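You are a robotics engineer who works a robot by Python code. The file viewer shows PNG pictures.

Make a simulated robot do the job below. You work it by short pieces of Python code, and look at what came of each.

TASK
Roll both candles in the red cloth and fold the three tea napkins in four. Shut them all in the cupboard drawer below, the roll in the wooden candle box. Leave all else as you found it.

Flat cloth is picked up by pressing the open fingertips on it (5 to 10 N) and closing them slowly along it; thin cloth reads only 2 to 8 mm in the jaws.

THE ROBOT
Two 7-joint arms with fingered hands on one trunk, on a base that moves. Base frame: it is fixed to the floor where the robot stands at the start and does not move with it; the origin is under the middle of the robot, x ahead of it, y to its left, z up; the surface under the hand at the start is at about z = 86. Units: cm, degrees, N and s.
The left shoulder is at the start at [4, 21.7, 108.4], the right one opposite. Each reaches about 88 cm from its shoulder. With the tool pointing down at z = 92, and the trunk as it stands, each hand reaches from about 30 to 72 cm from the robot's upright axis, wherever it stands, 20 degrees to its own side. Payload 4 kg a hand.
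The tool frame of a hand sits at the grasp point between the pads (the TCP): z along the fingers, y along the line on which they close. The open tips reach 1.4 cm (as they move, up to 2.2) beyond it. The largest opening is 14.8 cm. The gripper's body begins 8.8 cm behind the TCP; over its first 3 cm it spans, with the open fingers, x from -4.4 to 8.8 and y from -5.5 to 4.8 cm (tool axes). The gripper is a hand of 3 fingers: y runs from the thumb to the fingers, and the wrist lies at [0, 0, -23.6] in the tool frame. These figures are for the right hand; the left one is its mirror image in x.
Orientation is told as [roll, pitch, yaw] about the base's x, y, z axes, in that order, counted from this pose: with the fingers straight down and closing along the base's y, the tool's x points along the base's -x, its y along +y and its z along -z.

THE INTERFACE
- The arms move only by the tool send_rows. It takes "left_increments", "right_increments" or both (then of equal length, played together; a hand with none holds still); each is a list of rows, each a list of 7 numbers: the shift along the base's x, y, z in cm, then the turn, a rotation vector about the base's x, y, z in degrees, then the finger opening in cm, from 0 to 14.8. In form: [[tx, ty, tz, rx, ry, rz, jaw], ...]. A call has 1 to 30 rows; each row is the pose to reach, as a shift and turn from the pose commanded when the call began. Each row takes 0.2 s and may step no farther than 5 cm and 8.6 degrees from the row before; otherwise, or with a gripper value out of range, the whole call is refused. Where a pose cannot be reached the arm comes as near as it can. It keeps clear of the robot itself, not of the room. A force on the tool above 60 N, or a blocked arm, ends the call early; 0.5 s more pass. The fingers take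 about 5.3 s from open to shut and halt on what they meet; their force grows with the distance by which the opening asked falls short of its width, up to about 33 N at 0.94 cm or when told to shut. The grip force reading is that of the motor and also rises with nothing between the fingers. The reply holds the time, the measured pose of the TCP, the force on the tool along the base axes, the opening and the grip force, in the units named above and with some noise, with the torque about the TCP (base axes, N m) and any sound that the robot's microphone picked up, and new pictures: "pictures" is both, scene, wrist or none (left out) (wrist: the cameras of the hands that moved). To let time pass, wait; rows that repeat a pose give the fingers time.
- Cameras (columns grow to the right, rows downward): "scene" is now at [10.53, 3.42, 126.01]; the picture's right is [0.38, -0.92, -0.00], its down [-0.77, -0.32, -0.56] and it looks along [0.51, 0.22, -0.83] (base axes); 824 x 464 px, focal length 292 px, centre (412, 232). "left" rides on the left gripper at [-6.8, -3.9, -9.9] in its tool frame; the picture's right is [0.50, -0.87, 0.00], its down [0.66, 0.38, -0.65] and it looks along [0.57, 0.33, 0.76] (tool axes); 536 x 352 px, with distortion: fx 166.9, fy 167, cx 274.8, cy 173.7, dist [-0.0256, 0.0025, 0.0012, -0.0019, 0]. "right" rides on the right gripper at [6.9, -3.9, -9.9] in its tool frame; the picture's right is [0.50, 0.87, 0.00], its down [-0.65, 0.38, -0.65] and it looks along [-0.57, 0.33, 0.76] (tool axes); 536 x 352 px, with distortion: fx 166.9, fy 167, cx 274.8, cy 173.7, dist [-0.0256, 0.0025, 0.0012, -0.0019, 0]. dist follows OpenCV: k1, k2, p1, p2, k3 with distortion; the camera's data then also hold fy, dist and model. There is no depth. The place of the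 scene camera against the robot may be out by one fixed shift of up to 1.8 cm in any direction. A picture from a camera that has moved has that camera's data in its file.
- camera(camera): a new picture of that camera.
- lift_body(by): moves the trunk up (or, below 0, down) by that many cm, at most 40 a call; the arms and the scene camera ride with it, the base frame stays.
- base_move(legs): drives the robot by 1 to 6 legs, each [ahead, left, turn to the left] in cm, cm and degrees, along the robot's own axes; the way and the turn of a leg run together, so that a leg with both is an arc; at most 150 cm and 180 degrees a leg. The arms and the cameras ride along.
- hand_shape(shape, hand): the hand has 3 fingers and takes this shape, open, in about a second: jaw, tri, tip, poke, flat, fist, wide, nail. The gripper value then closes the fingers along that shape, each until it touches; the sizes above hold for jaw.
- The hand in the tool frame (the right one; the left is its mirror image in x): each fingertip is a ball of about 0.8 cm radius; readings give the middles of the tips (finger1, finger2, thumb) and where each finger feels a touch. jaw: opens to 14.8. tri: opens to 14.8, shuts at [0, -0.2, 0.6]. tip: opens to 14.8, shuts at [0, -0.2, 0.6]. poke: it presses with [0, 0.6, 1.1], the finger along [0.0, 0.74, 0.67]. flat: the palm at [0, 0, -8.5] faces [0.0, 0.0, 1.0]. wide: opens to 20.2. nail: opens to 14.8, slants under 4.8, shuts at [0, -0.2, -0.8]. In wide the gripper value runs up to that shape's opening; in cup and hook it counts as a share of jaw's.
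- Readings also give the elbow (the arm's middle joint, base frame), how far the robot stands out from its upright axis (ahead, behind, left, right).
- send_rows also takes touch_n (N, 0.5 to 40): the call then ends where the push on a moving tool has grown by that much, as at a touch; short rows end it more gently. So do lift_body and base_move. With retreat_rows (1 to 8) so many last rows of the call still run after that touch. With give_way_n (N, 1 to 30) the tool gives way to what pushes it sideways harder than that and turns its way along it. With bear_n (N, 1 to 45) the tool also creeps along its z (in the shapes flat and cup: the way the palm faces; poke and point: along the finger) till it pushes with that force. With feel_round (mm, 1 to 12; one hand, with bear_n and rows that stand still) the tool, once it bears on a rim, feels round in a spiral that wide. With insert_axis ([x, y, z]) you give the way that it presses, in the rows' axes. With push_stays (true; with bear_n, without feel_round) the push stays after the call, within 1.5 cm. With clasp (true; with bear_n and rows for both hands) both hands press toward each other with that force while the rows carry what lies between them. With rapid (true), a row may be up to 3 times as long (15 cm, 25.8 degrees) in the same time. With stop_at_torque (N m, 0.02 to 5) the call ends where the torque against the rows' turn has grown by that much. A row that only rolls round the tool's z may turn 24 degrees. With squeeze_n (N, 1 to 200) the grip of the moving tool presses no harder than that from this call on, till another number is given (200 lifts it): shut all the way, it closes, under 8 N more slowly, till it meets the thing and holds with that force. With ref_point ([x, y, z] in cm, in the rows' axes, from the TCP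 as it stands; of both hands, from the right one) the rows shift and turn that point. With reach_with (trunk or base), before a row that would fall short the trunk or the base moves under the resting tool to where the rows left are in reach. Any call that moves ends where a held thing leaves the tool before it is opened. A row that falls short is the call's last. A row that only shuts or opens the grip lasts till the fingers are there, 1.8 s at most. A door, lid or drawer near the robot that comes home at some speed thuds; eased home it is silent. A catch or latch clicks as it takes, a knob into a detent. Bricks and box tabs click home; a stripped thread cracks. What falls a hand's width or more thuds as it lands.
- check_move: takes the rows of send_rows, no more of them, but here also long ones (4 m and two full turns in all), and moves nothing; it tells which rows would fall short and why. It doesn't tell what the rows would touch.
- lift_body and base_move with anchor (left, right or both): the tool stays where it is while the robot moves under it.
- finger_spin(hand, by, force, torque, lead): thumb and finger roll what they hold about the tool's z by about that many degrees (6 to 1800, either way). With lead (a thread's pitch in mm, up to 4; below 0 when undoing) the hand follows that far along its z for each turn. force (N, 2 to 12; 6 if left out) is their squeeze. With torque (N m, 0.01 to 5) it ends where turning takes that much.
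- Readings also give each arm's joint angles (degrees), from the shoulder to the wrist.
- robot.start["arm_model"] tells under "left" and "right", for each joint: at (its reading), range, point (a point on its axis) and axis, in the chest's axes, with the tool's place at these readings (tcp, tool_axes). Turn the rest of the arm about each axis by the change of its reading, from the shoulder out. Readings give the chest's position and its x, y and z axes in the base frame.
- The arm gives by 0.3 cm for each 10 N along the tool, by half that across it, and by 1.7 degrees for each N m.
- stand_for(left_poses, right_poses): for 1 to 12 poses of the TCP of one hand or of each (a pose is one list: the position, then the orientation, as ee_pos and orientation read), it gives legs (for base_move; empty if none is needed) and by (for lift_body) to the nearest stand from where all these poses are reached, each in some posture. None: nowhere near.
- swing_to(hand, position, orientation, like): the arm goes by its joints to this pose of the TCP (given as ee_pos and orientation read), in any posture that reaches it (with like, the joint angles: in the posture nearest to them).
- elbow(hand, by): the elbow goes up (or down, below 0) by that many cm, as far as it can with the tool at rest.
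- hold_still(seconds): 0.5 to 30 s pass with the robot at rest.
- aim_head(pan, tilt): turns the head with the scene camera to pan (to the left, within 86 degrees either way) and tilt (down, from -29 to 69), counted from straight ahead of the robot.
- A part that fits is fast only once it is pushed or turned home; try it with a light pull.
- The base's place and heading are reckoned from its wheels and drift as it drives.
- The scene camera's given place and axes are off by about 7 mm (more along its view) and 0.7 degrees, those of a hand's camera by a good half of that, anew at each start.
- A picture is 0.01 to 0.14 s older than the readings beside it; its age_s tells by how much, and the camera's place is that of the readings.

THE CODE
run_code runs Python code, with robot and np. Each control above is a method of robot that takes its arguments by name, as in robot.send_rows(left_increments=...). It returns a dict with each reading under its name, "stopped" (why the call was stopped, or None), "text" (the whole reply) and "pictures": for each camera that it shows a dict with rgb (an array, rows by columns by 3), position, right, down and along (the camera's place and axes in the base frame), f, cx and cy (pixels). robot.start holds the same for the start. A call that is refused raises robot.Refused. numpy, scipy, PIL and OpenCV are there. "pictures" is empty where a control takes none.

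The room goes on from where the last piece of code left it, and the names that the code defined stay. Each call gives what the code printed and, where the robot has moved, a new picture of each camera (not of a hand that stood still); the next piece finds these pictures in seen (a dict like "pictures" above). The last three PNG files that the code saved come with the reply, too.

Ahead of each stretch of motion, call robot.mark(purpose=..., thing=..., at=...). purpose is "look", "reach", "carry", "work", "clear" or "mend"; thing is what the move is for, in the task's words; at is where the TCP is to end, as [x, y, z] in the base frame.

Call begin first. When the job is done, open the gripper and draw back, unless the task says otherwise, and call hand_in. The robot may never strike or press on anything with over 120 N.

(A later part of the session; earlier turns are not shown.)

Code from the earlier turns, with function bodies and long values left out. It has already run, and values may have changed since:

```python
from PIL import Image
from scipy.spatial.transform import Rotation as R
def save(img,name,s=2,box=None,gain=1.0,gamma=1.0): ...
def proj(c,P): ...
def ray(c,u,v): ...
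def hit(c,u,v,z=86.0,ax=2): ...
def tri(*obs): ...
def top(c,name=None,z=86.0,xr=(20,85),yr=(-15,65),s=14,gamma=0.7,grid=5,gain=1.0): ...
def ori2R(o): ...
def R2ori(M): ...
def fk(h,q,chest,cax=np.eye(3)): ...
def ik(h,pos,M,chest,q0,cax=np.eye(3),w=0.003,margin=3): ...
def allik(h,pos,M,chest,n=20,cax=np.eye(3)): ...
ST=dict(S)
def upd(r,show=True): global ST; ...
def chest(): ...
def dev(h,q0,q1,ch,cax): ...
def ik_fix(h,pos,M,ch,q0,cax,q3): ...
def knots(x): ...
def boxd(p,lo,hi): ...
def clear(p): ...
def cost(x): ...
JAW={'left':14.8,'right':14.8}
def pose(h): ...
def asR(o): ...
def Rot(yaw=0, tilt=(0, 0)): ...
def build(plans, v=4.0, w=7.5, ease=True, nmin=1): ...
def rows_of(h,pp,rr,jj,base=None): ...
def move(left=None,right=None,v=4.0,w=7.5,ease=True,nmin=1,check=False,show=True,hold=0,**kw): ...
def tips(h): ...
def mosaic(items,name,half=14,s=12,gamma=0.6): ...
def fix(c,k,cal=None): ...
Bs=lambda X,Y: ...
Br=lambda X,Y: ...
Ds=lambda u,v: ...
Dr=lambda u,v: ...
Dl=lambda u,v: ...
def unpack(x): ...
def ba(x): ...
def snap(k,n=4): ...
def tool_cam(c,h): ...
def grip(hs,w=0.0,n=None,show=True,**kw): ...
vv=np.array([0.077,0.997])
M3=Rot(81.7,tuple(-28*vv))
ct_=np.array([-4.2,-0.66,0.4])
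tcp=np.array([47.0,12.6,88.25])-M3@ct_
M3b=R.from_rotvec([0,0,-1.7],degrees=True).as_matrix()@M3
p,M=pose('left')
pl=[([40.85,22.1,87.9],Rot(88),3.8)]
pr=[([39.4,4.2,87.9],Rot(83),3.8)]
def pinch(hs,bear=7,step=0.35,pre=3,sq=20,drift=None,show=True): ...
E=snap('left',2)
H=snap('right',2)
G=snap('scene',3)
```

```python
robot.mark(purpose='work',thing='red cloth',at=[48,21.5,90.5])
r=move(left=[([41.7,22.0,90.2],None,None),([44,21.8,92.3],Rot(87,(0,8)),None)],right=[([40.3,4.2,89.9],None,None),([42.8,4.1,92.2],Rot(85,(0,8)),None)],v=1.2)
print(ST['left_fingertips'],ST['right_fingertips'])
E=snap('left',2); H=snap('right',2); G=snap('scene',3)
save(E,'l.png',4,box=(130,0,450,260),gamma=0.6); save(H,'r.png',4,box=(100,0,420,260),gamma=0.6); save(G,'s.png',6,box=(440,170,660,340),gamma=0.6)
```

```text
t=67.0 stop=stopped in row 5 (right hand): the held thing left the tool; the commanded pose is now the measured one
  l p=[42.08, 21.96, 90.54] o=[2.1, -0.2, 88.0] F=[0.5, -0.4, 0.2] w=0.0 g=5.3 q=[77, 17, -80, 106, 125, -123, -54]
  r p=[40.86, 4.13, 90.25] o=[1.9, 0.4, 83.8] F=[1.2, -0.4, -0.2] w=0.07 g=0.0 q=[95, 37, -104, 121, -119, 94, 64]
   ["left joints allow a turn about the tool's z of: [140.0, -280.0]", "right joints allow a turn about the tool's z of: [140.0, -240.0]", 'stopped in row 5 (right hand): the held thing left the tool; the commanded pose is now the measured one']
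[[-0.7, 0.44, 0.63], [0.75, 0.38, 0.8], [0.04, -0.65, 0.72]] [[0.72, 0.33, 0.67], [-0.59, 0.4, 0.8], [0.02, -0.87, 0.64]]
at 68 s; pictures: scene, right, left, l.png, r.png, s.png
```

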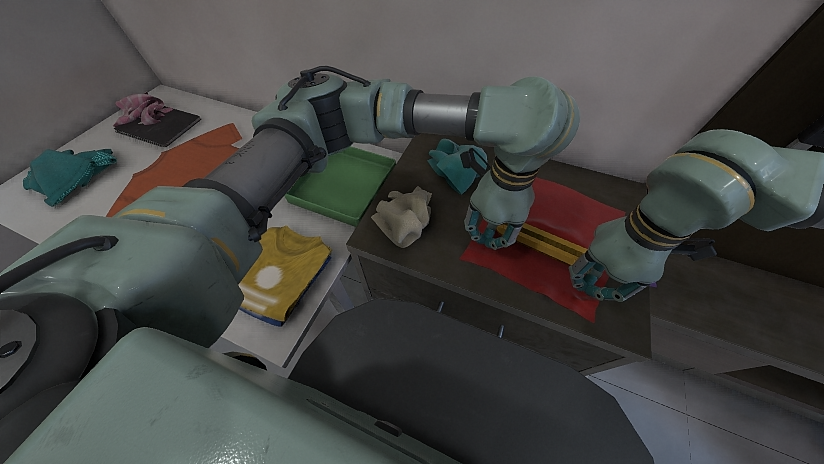

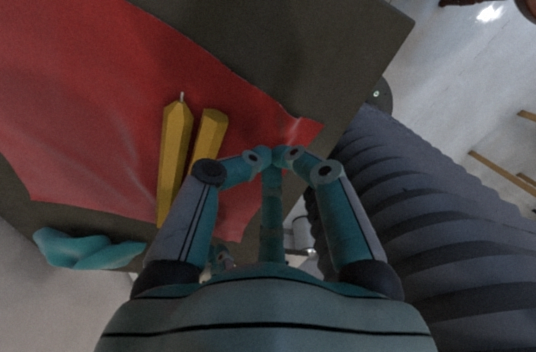

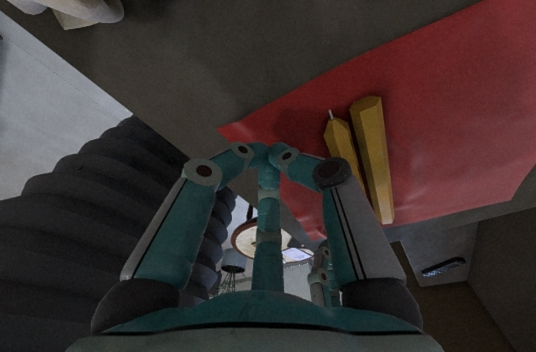

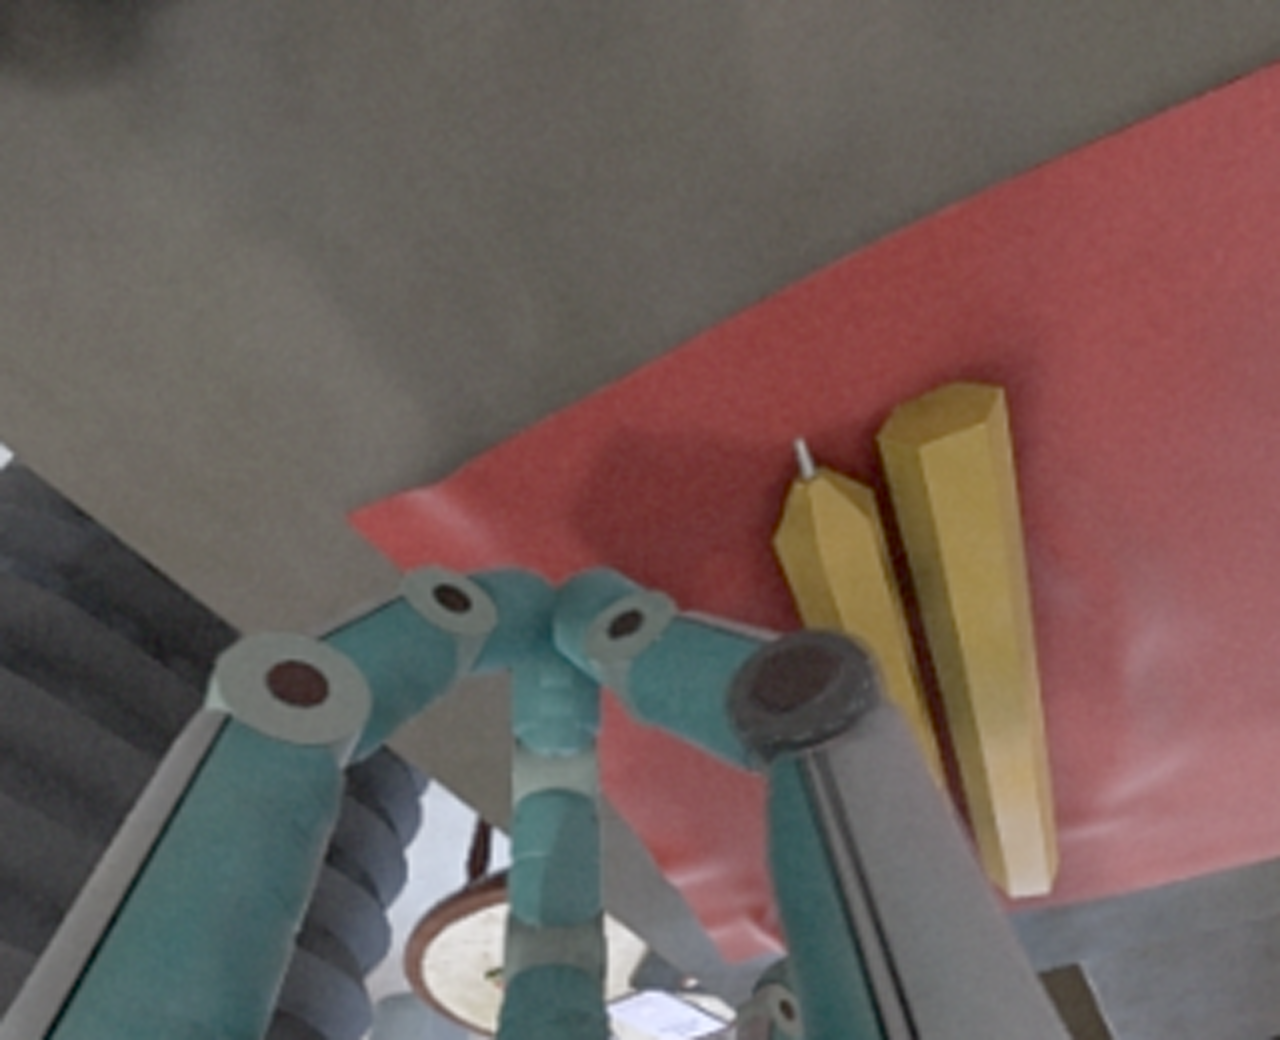

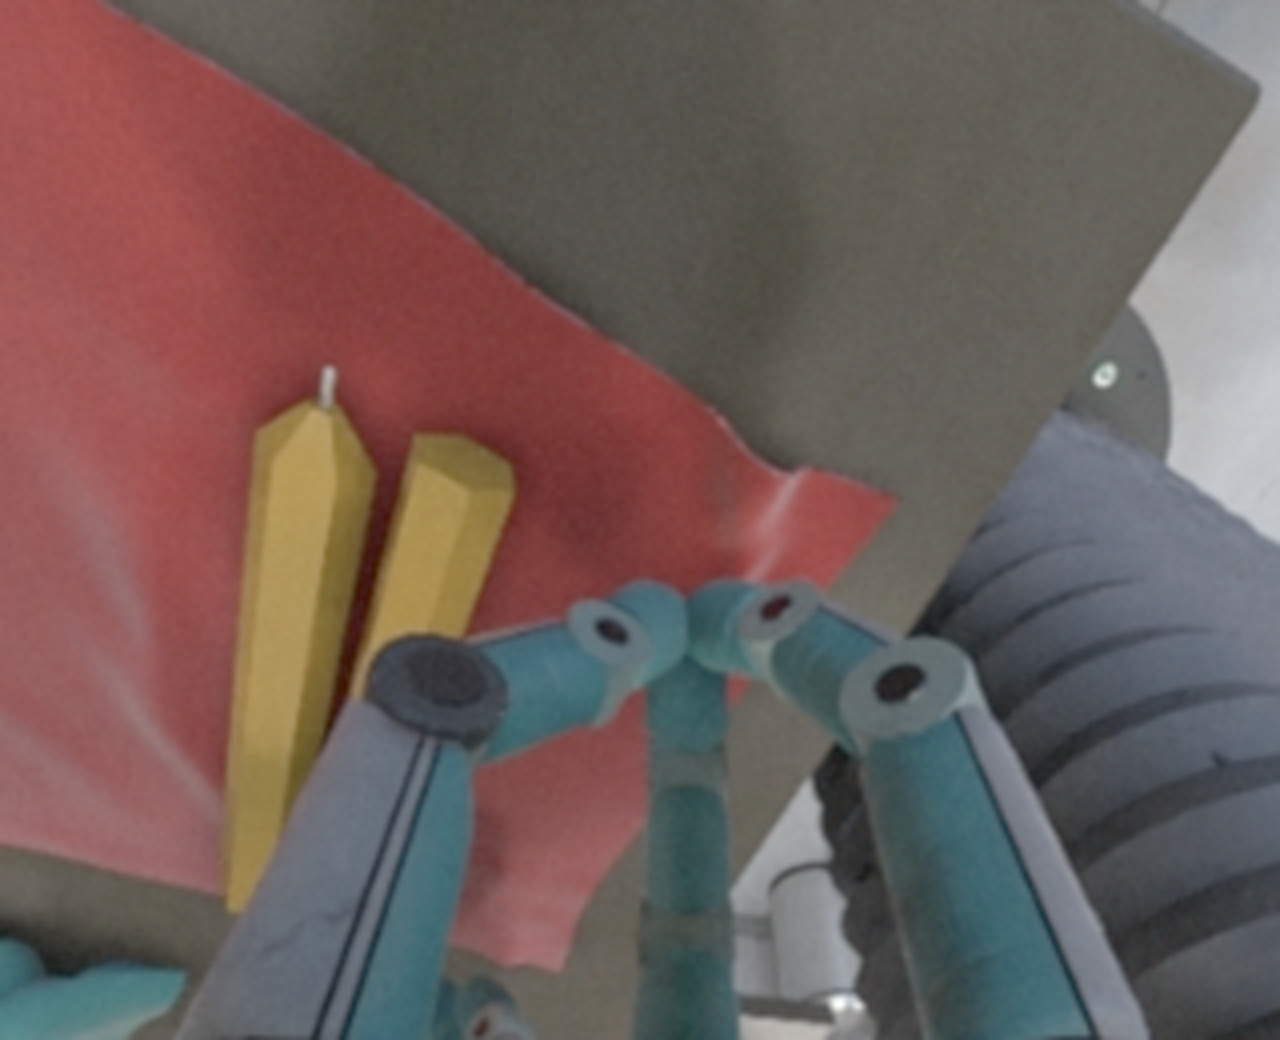

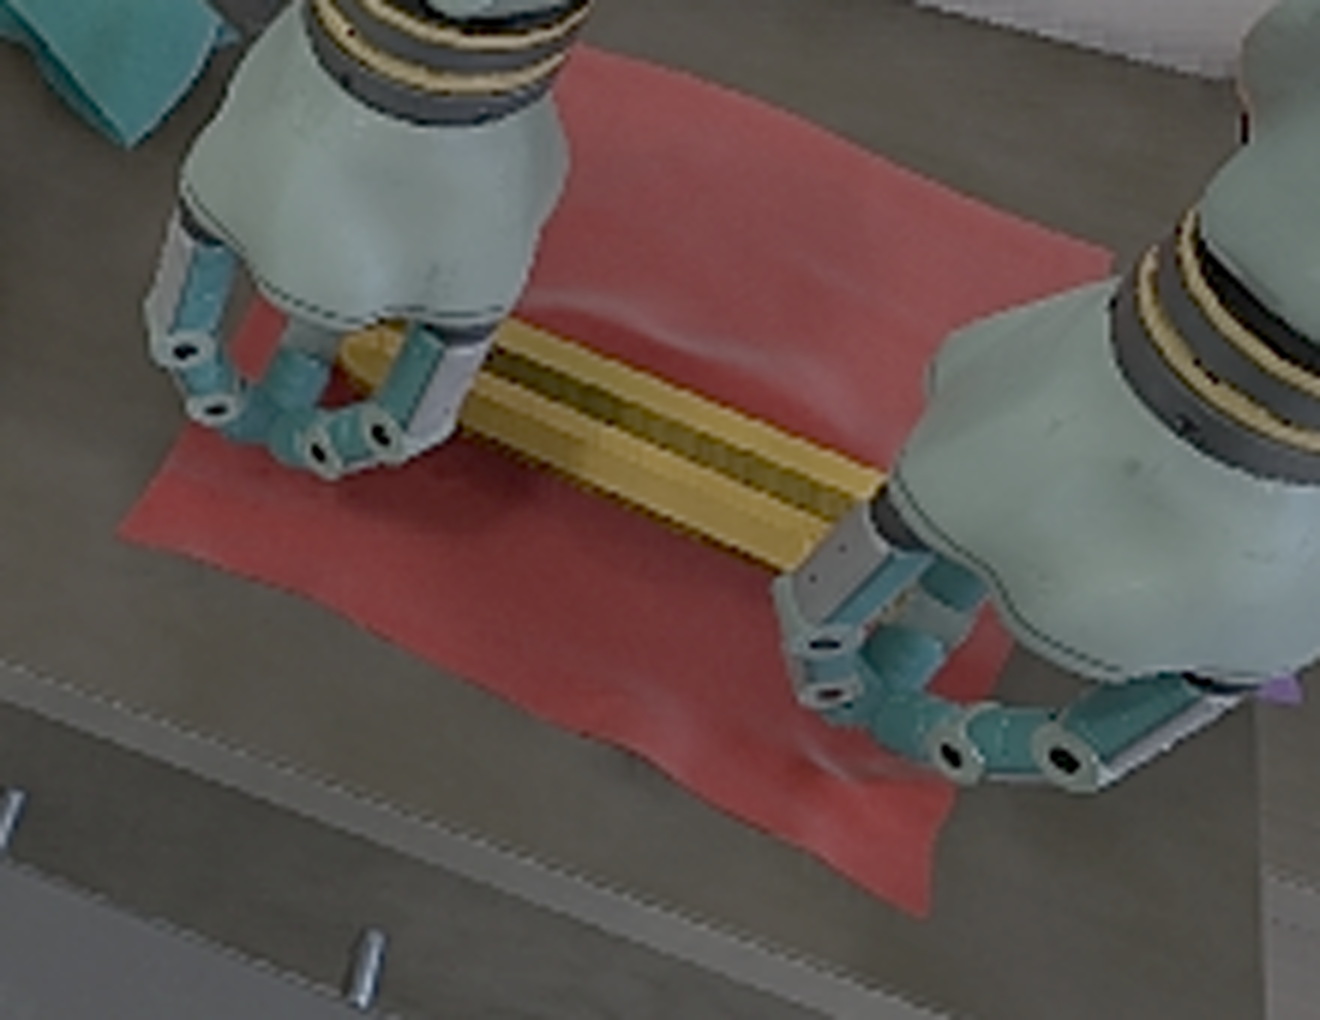

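```python
JAW['left']=0.0; JAW['right']=0.0
U=np.array([0.9966,-0.082,0]); V=np.array([0.082,0.9966,0]); Z=np.array([0,0,1.])
def lean(yaw,fwd=0,out=0):
    # fwd: tool points forward (+u); out: wrist goes toward +v
    return R.from_rotvec(-fwd*V,degrees=True).as_matrix()@R.from_rotvec(-out*U,degrees=True).as_matrix()@ori2R([0,0,yaw])
print(lean(0,10,0)[:,2],lean(0,0,10)[:,2])
MLp=lean(175.3,4,0); MRp=lean(-4.7,4,0)
robot.mark(purpose='mend',thing='candles',at=[44,19.8,87.7])
pl=[([42.8,21,90.2],lean(150,2,0),2.0),([43.9,19.8,87.9],MLp,2.0)]; pr=[([41.8,3.5,90.2],lean(20,2,0),2.0),([43.0,4.0,87.9],MRp,2.0)]
move(left=pl,right=pr,check=True)
```

```text
[ 0.17305783 -0.01423916 -0.98480873] [-0.01423916 -0.17305783 -0.98480873]
14 rows: every row is in reach
left fingertips at the last pose, as now bent (base frame): [[43.3, 19.4, 87.1], [44.5, 19.3, 87.2], [44.0, 20.5, 87.2]]
right fingertips at the last pose, as now bent (base frame): [[42.5, 4.3, 87.2], [43.6, 4.2, 87.3], [43.0, 3.2, 87.2]]
at 68 s; pictures: scene
```

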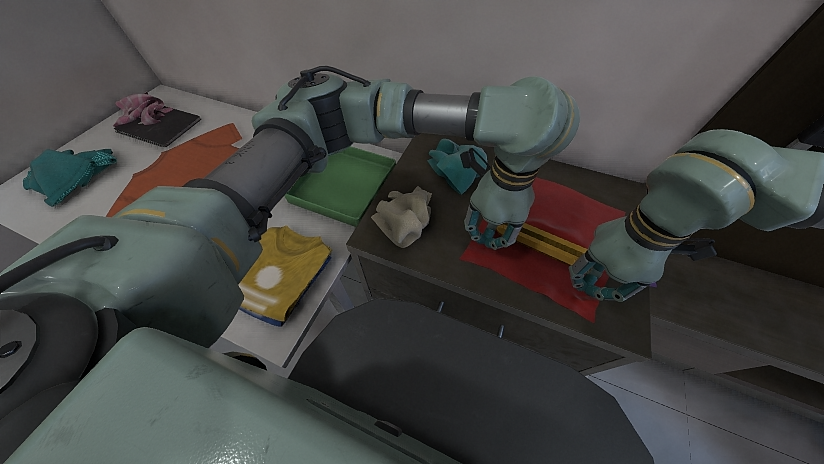

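```python
a=top(E,None,z=87.1,xr=(35,56),yr=(12,29),s=34,grid=2); b=top(H,None,z=87.1,xr=(35,56),yr=(-3,14),s=34,grid=2)
Image.fromarray(np.hstack([a,b])).save('t.png')
top(G,'s.png',z=86.15,xr=(32,70),yr=(-6,30),s=24,grid=2)
```

```text
at 68 s; pictures: t.png, s.png
```

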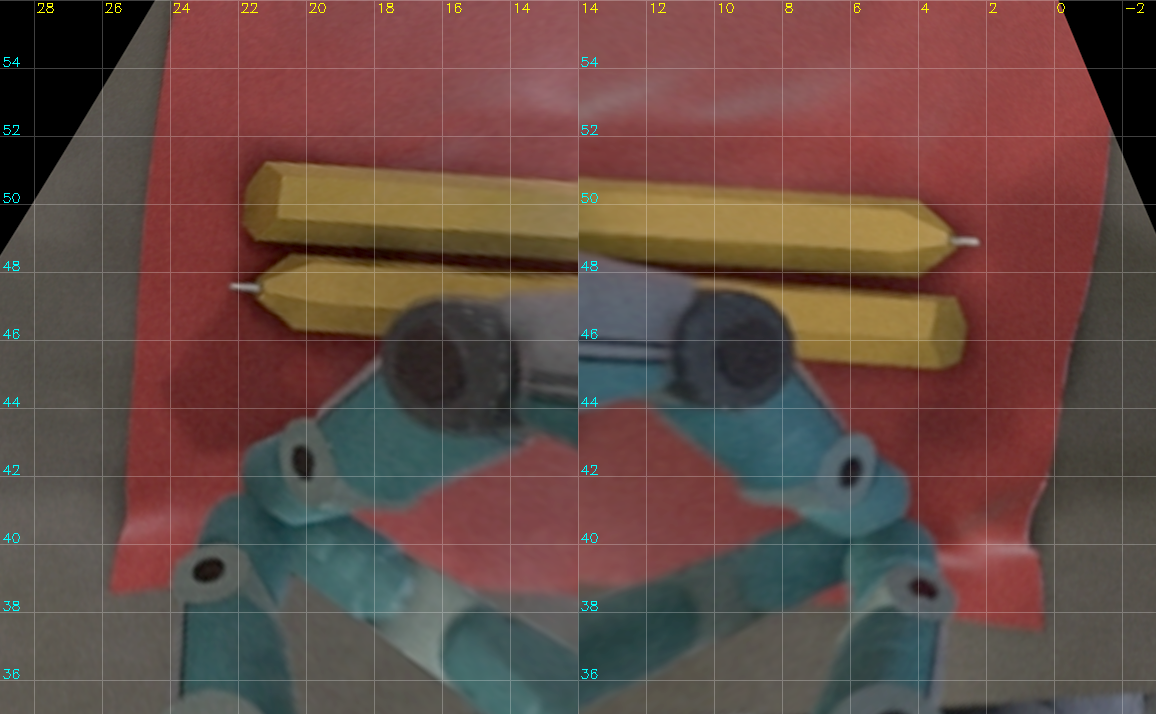

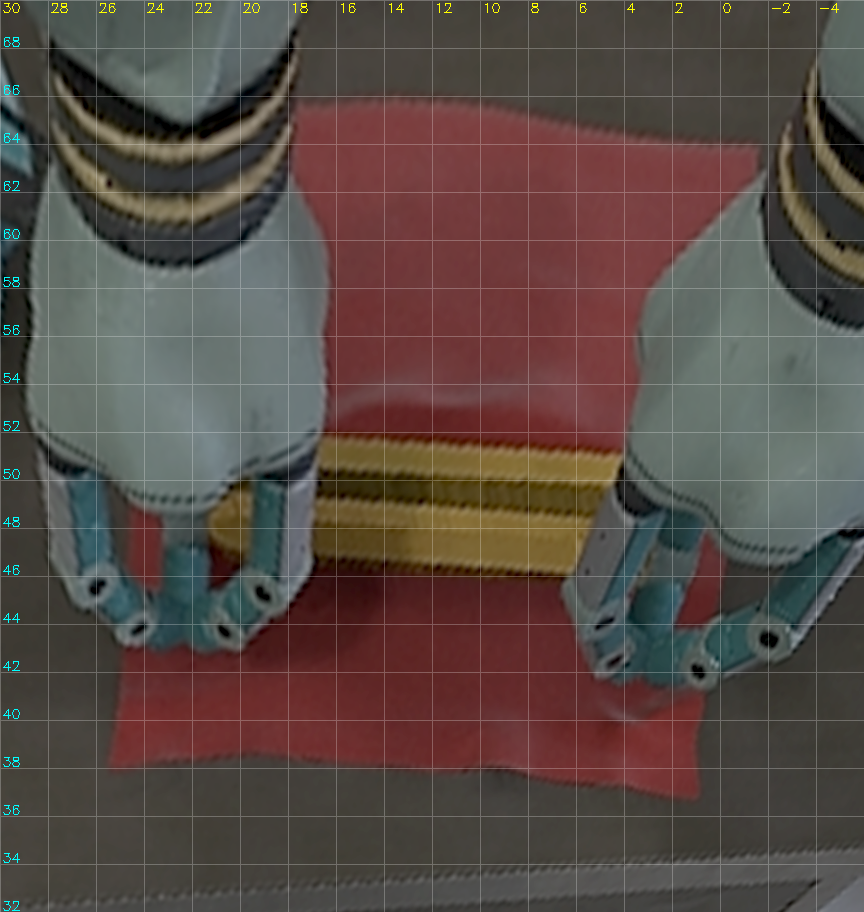

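```python
pl=[([42.6,21,90.2],lean(150,2,0),2.0),([43.45,19.8,87.85],MLp,2.0)]; pr=[([41.6,3.5,90.2],lean(20,2,0),2.0),([42.5,4.0,87.85],MRp,2.0)]
r=move(left=pl,right=pr,v=2.5)
n=11; a=np.r_[0,0,np.linspace(0,1,n+1)[1:]]
rl=[[*map(float,(1.7*U+0.98*V)*s),0,0,0,float(2+3.9*s)] for s in a]; rr=[[*map(float,(1.7*U-0.98*V)*s),0,0,0,float(2+3.9*s)] for s in a]
r=upd(robot.send_rows(left_increments=rl,right_increments=rr,bear_n=4)); JAW['left']=JAW['right']=5.9
print(tips('left'),tips('right'))
def views(z=86.15,xr=(32,70),yr=(-6,30),s=24,hands=('left','right')):
    global E,H,G
    G=snap('scene',3); top(G,'s.png',z=z,xr=xr,yr=yr,s=s,grid=2)
    E=snap('left',2); H=snap('right',2)
    if 'left' in hands: save(E,'l.png',2.5,gamma=0.6)
    if 'right' in hands: save(H,'r.png',2.5,gamma=0.6)
views()
```

```text
t=71.1 stop=None
  l p=[43.4, 19.83, 87.9] o=[-0.2, 4.2, 175.1] F=[0.1, -0.2, 0.9] w=2.04 g=0.0 q=[83, 15, -93, 106, 111, -104, 26]
  r p=[42.46, 3.97, 87.84] o=[0.0, -3.8, -4.6] F=[0.3, 0.7, -0.3] w=2.11 g=0.0 q=[82, 39, -92, 122, -136, 105, 148]
   ["left joints allow a turn about the tool's z of: [220.0, -180.0]", "right joints allow a turn about the tool's z of: [50.0, -340.0]"]
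t=74.5 stop=None
  l p=[45.26, 20.7, 87.79] o=[0.1, 3.9, 175.3] F=[0.9, 0.6, 5.6] w=6.07 g=0.0 q=[83, 16, -92, 103, 111, -104, 21]
  r p=[44.15, 2.97, 87.8] o=[0.4, -3.7, -4.6] F=[0.8, 0.4, 6.3] w=6.12 g=0.1 q=[82, 40, -92, 119, -134, 103, 145]
[[41.71 19.   86.93]
 [48.24 18.54 87.4 ]
 [45.62 24.47 87.24]] [[40.76  5.33 86.98]
 [47.5   4.57 87.46]
 [43.89 -0.78 87.15]]
at 74 s; pictures: scene, right, left, s.png, l.png, r.png
```

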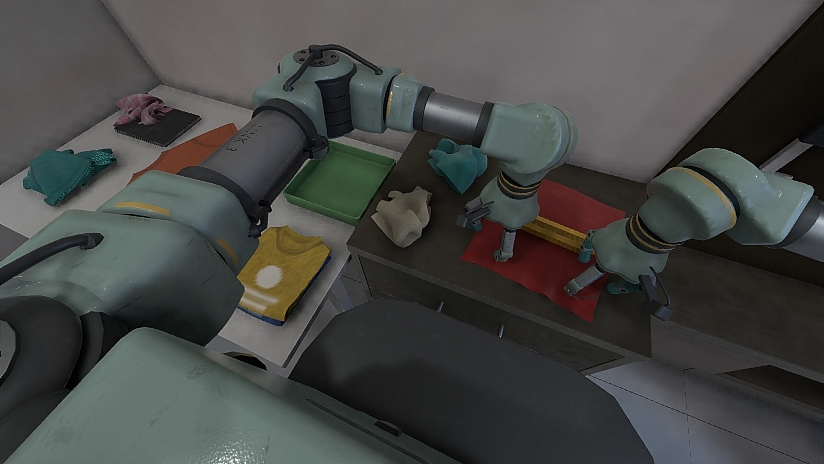

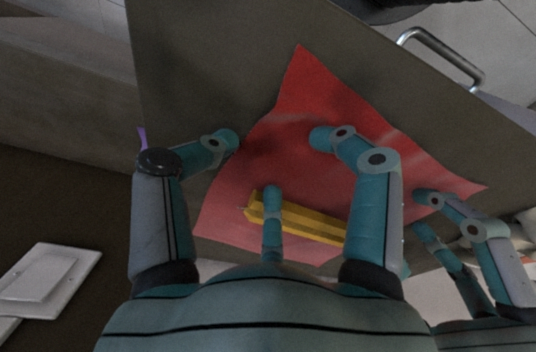

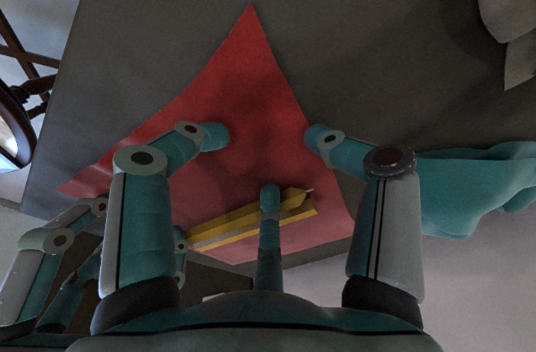

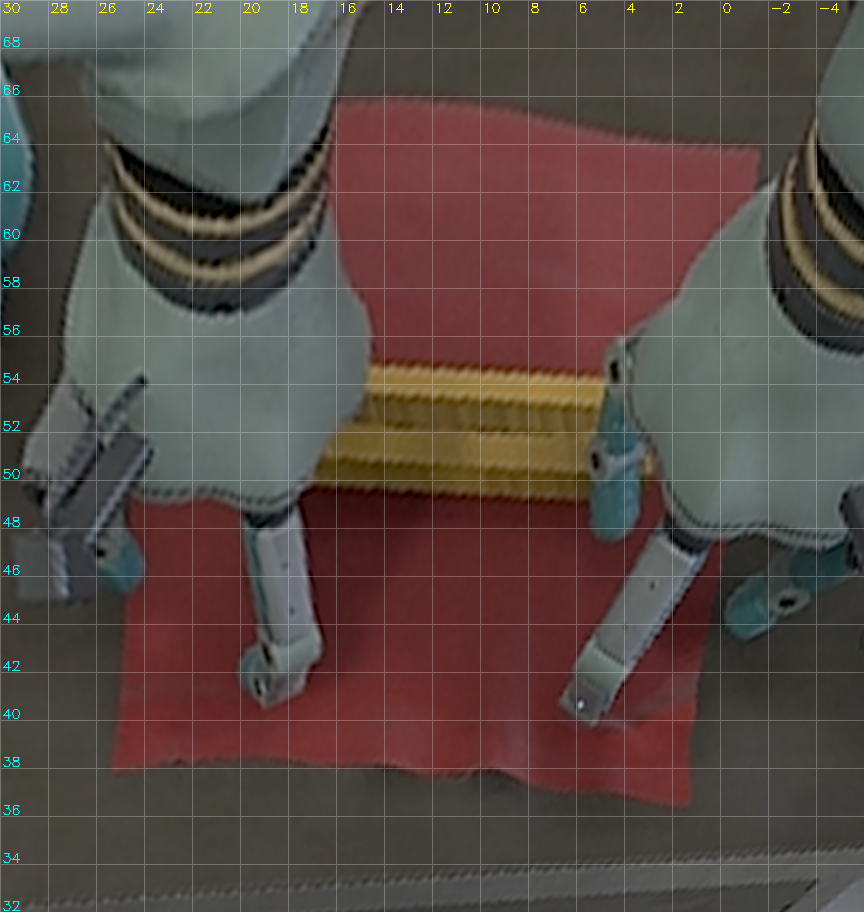

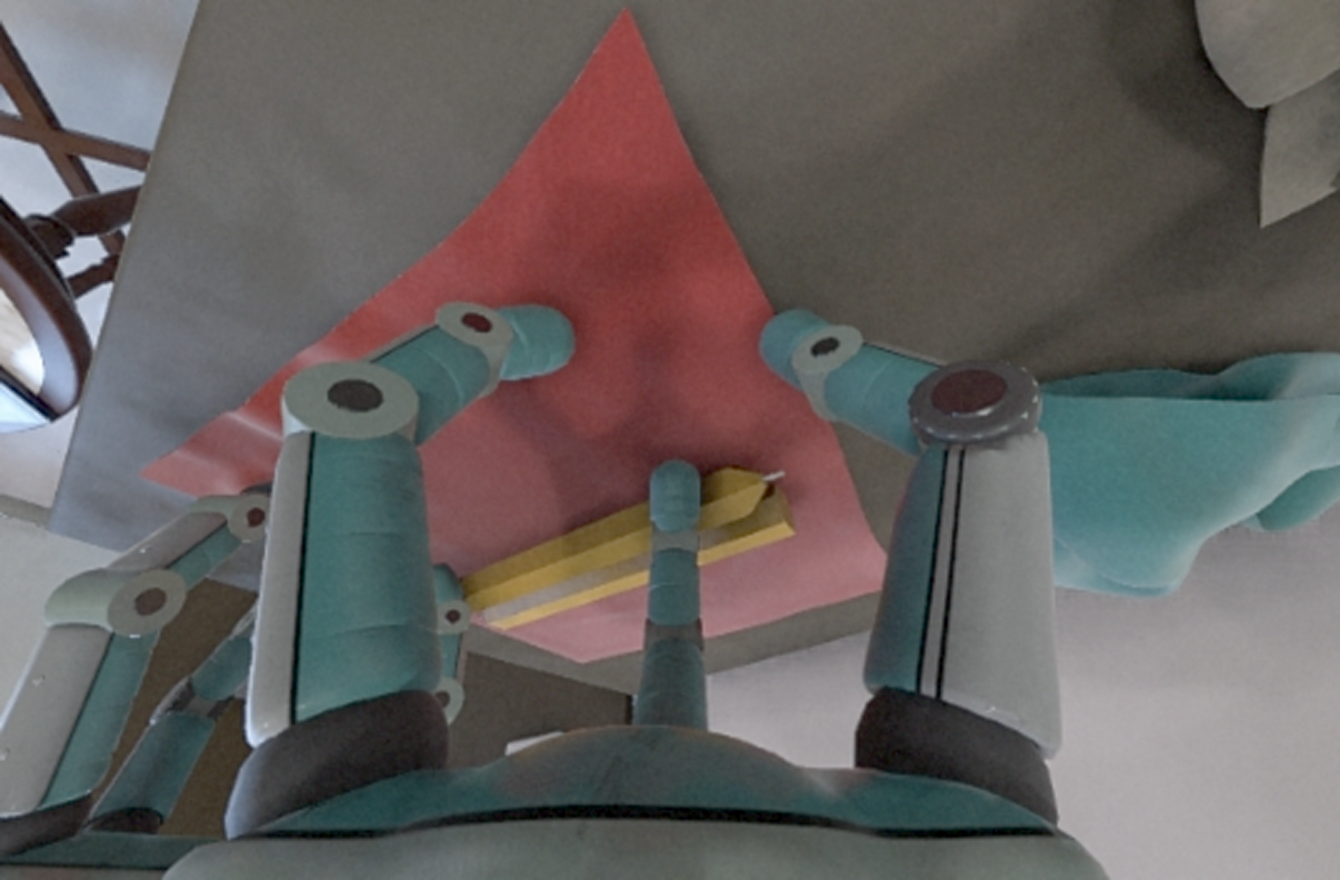

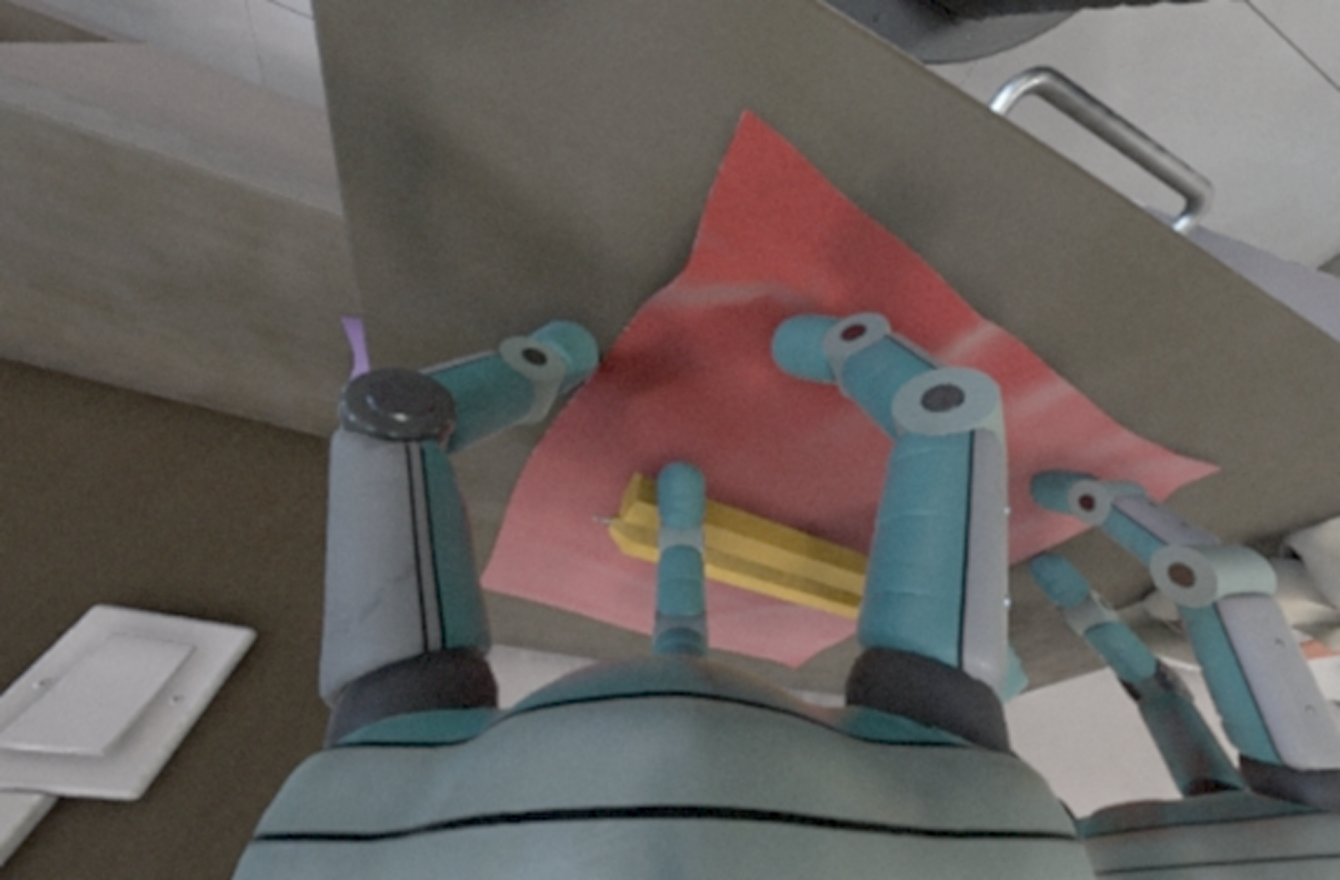

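```python
robot.mark(purpose='reach',thing='red cloth',at=[43.1,24.9,87.6])
ML0=Rot(175.3); MR0=Rot(-4.7)
r=move(left=[([44.6,21.6,88.9],None,6.3),([43.3,24.4,88.8],ML0,7.0),([43.1,24.95,87.8],ML0,7.0)],right=[([43.4,2.5,88.9],None,6.3),([41.6,1.3,88.8],MR0,7.0),([41.35,1.15,87.8],MR0,7.0)],v=1.6)
robot.mark(purpose='work',thing='red cloth',at=[45,23,87.6])
r=pinch(['left','right'],bear=8,step=0.35,pre=3,sq=20,drift={'left':2.1*U-1.75*V,'right':2.1*U+1.75*V})
def near(hs=('left','right'),s=4):
    global E,H,G
    E=snap('left',2); H=snap('right',2); G=snap('scene',3)
    if 'left' in hs: save(E,'l.png',s,box=(110,10,430,270),gamma=0.6)
    if 'right' in hs: save(H,'r.png',s,box=(110,10,430,270),gamma=0.6)
    save(G,'s.png',4.5,box=(340,110,680,370),gamma=0.6)
near()
```

```text
t=76.2 stop=None
  l p=[43.02, 24.91, 87.63] o=[-0.1, 0.0, 175.3] F=[0.2, -0.5, 1.5] w=6.96 g=0.0 q=[83, 22, -93, 108, 115, -104, 20]
  r p=[41.31, 1.08, 87.62] o=[-0.3, -0.1, -4.6] F=[0.0, 0.3, 2.2] w=6.96 g=0.1 q=[82, 43, -92, 122, -132, 105, 144]
   ["left joints allow a turn about the tool's z of: [220.0, -180.0]", "right joints allow a turn about the tool's z of: [50.0, -330.0]"]
t=81.0 stop=None
  l p=[44.92, 23.05, 87.11] o=[-0.2, 0.0, 175.3] F=[-2.9, 2.3, 9.3] w=1.68 g=20.4 q=[83, 18, -93, 101, 115, -104, 17]
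  r p=[43.4, 2.62, 87.09] o=[-0.5, -0.1, -4.7] F=[-2.4, -1.2, 7.5] w=2.04 g=20.5 q=[81, 40, -92, 116, -132, 104, 142]
   left [[-0.79, 0.34, 0.06], [0.67, 0.32, 0.06], [0.06, -0.9, 0.23]] [None, None, [0.06, -0.9, 1.11]] None
   right [[0.81, 0.21, 0.09], [-0.68, 0.42, 0.08], [0.01, -1.08, 0.21]] [None, None, [0.1, -1.14, 1.05]] None
at 81 s; pictures: scene, right, left, l.png, r.png, s.png
```

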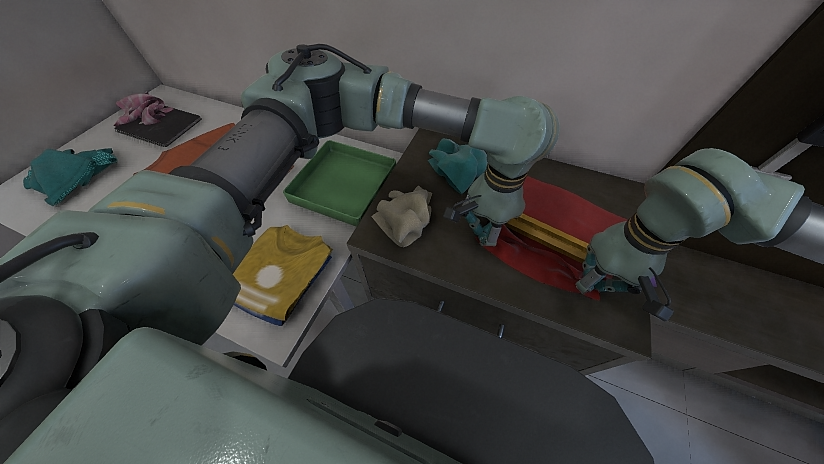

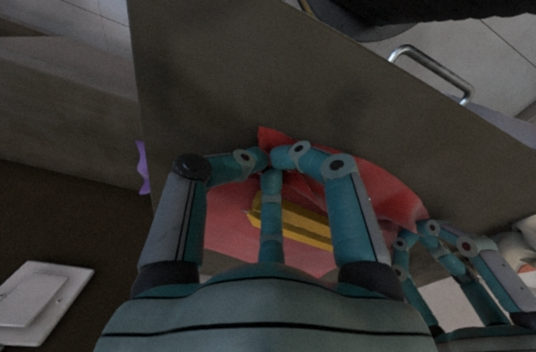

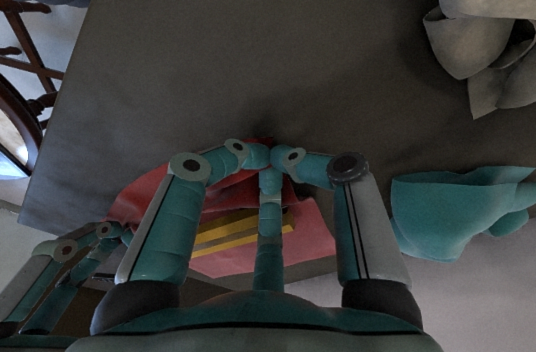

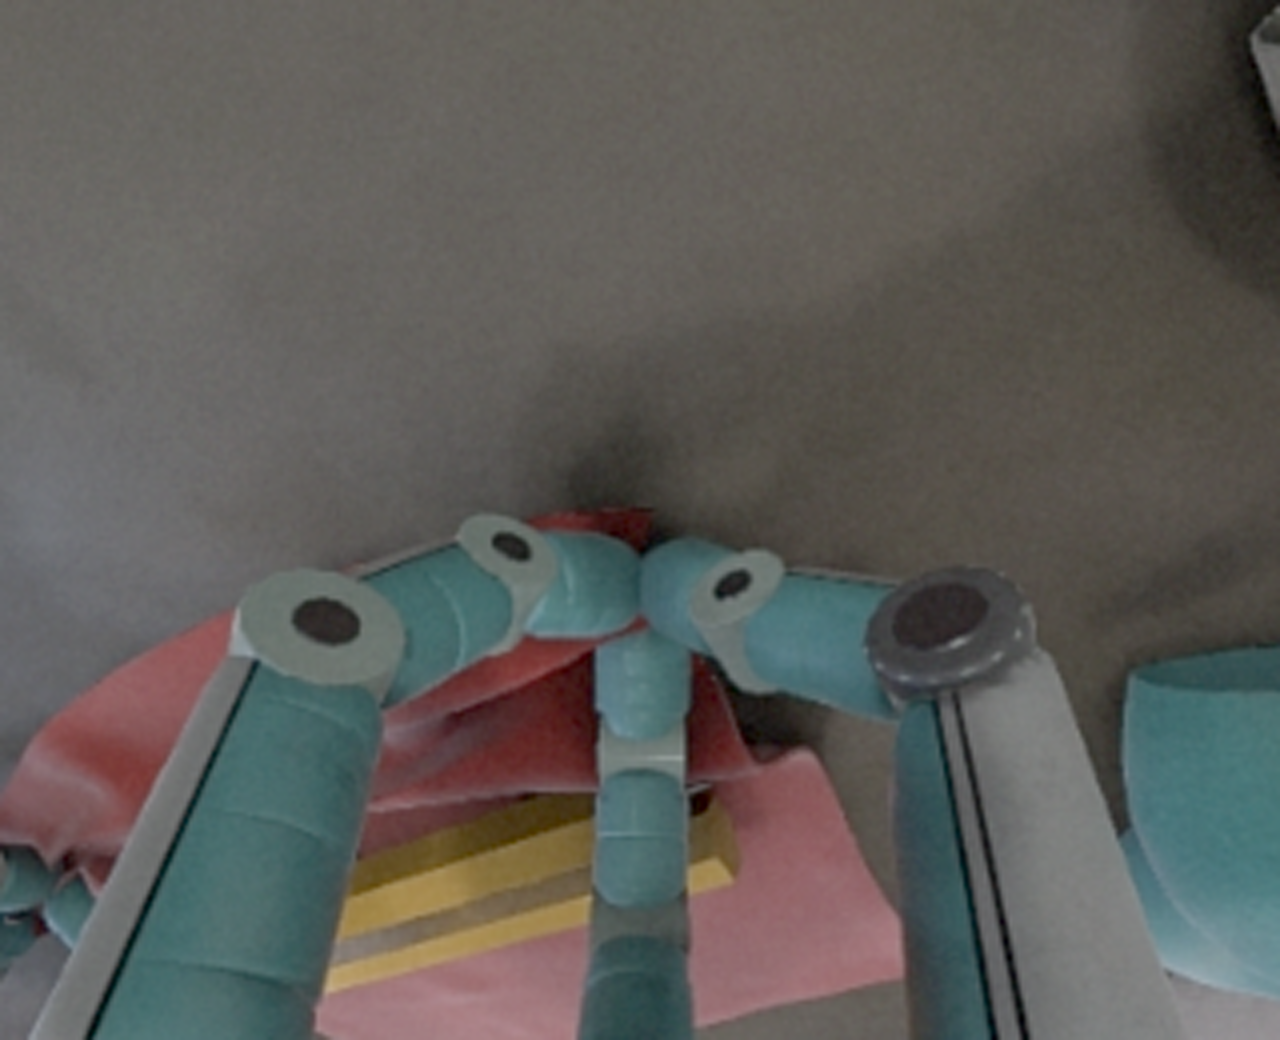

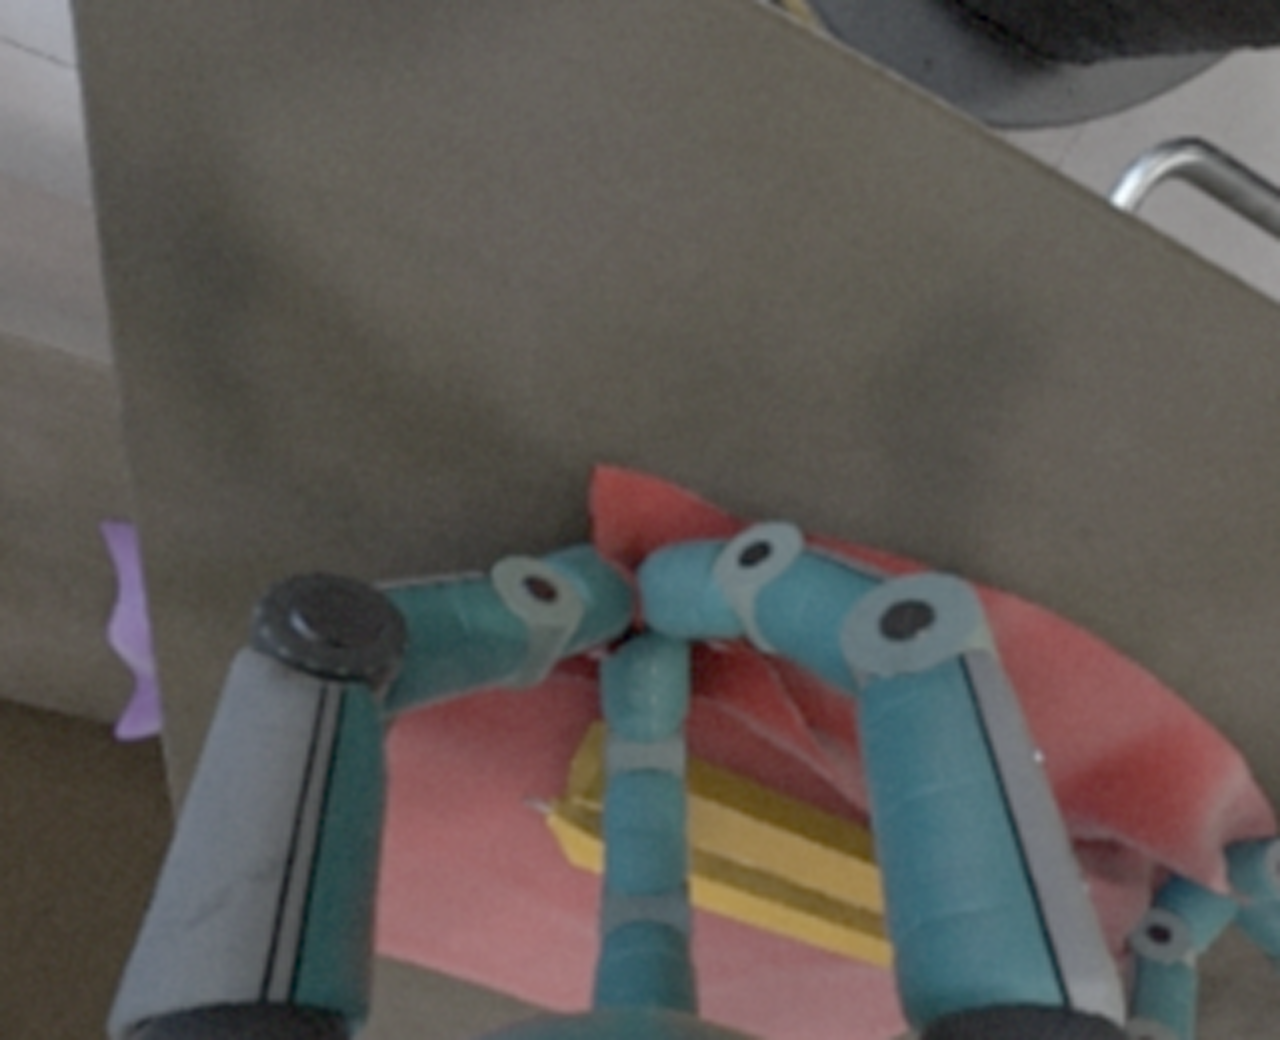

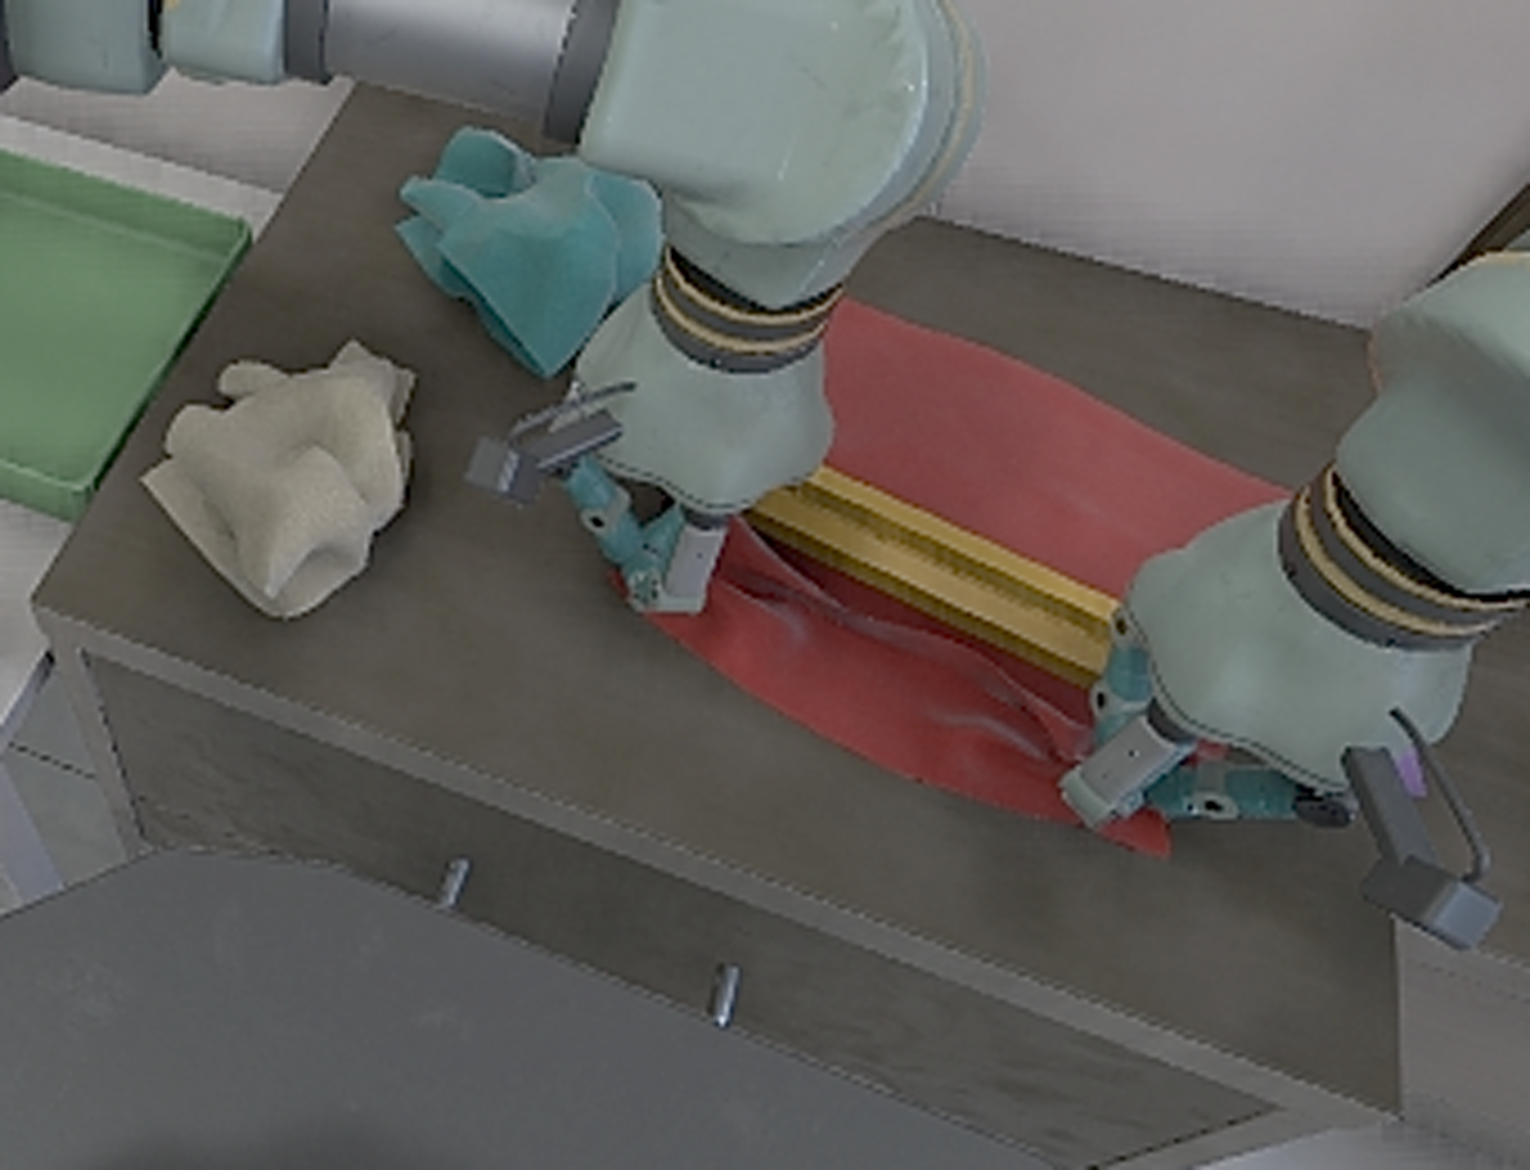

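```python
r=move(left=[([45.2,23.0,89.2],None,None),([46.2,22.9,91.3],None,None)],right=[([43.8,2.7,89.2],None,None),([45.0,2.7,91.3],None,None)],v=0.8)
print(ST['left_fingertips'],ST['right_fingertips'])
near()
```

```text
t=83.6 stop=None
  l p=[46.26, 22.81, 90.95] o=[-0.1, 0.0, 175.3] F=[-0.7, 0.1, -0.4] w=1.44 g=20.2 q=[88, 18, -92, 99, 120, -105, 16]
  r p=[45.15, 2.7, 90.87] o=[-0.3, -0.2, -4.7] F=[0.1, 0.3, -0.6] w=1.61 g=20.3 q=[86, 39, -90, 114, -128, 107, 138]
   ["left joints allow a turn about the tool's z of: [220.0, -190.0]", "right joints allow a turn about the tool's z of: [60.0, -320.0]"]
[[-0.83, 0.25, 0.23], [0.67, 0.25, 0.17], [-0.05, -0.92, 0.32]] [[0.85, 0.25, 0.21], [-0.67, 0.43, 0.21], [0.01, -0.99, 0.38]]
at 89 s; pictures: scene, right, left, l.png, r.png, s.png
```

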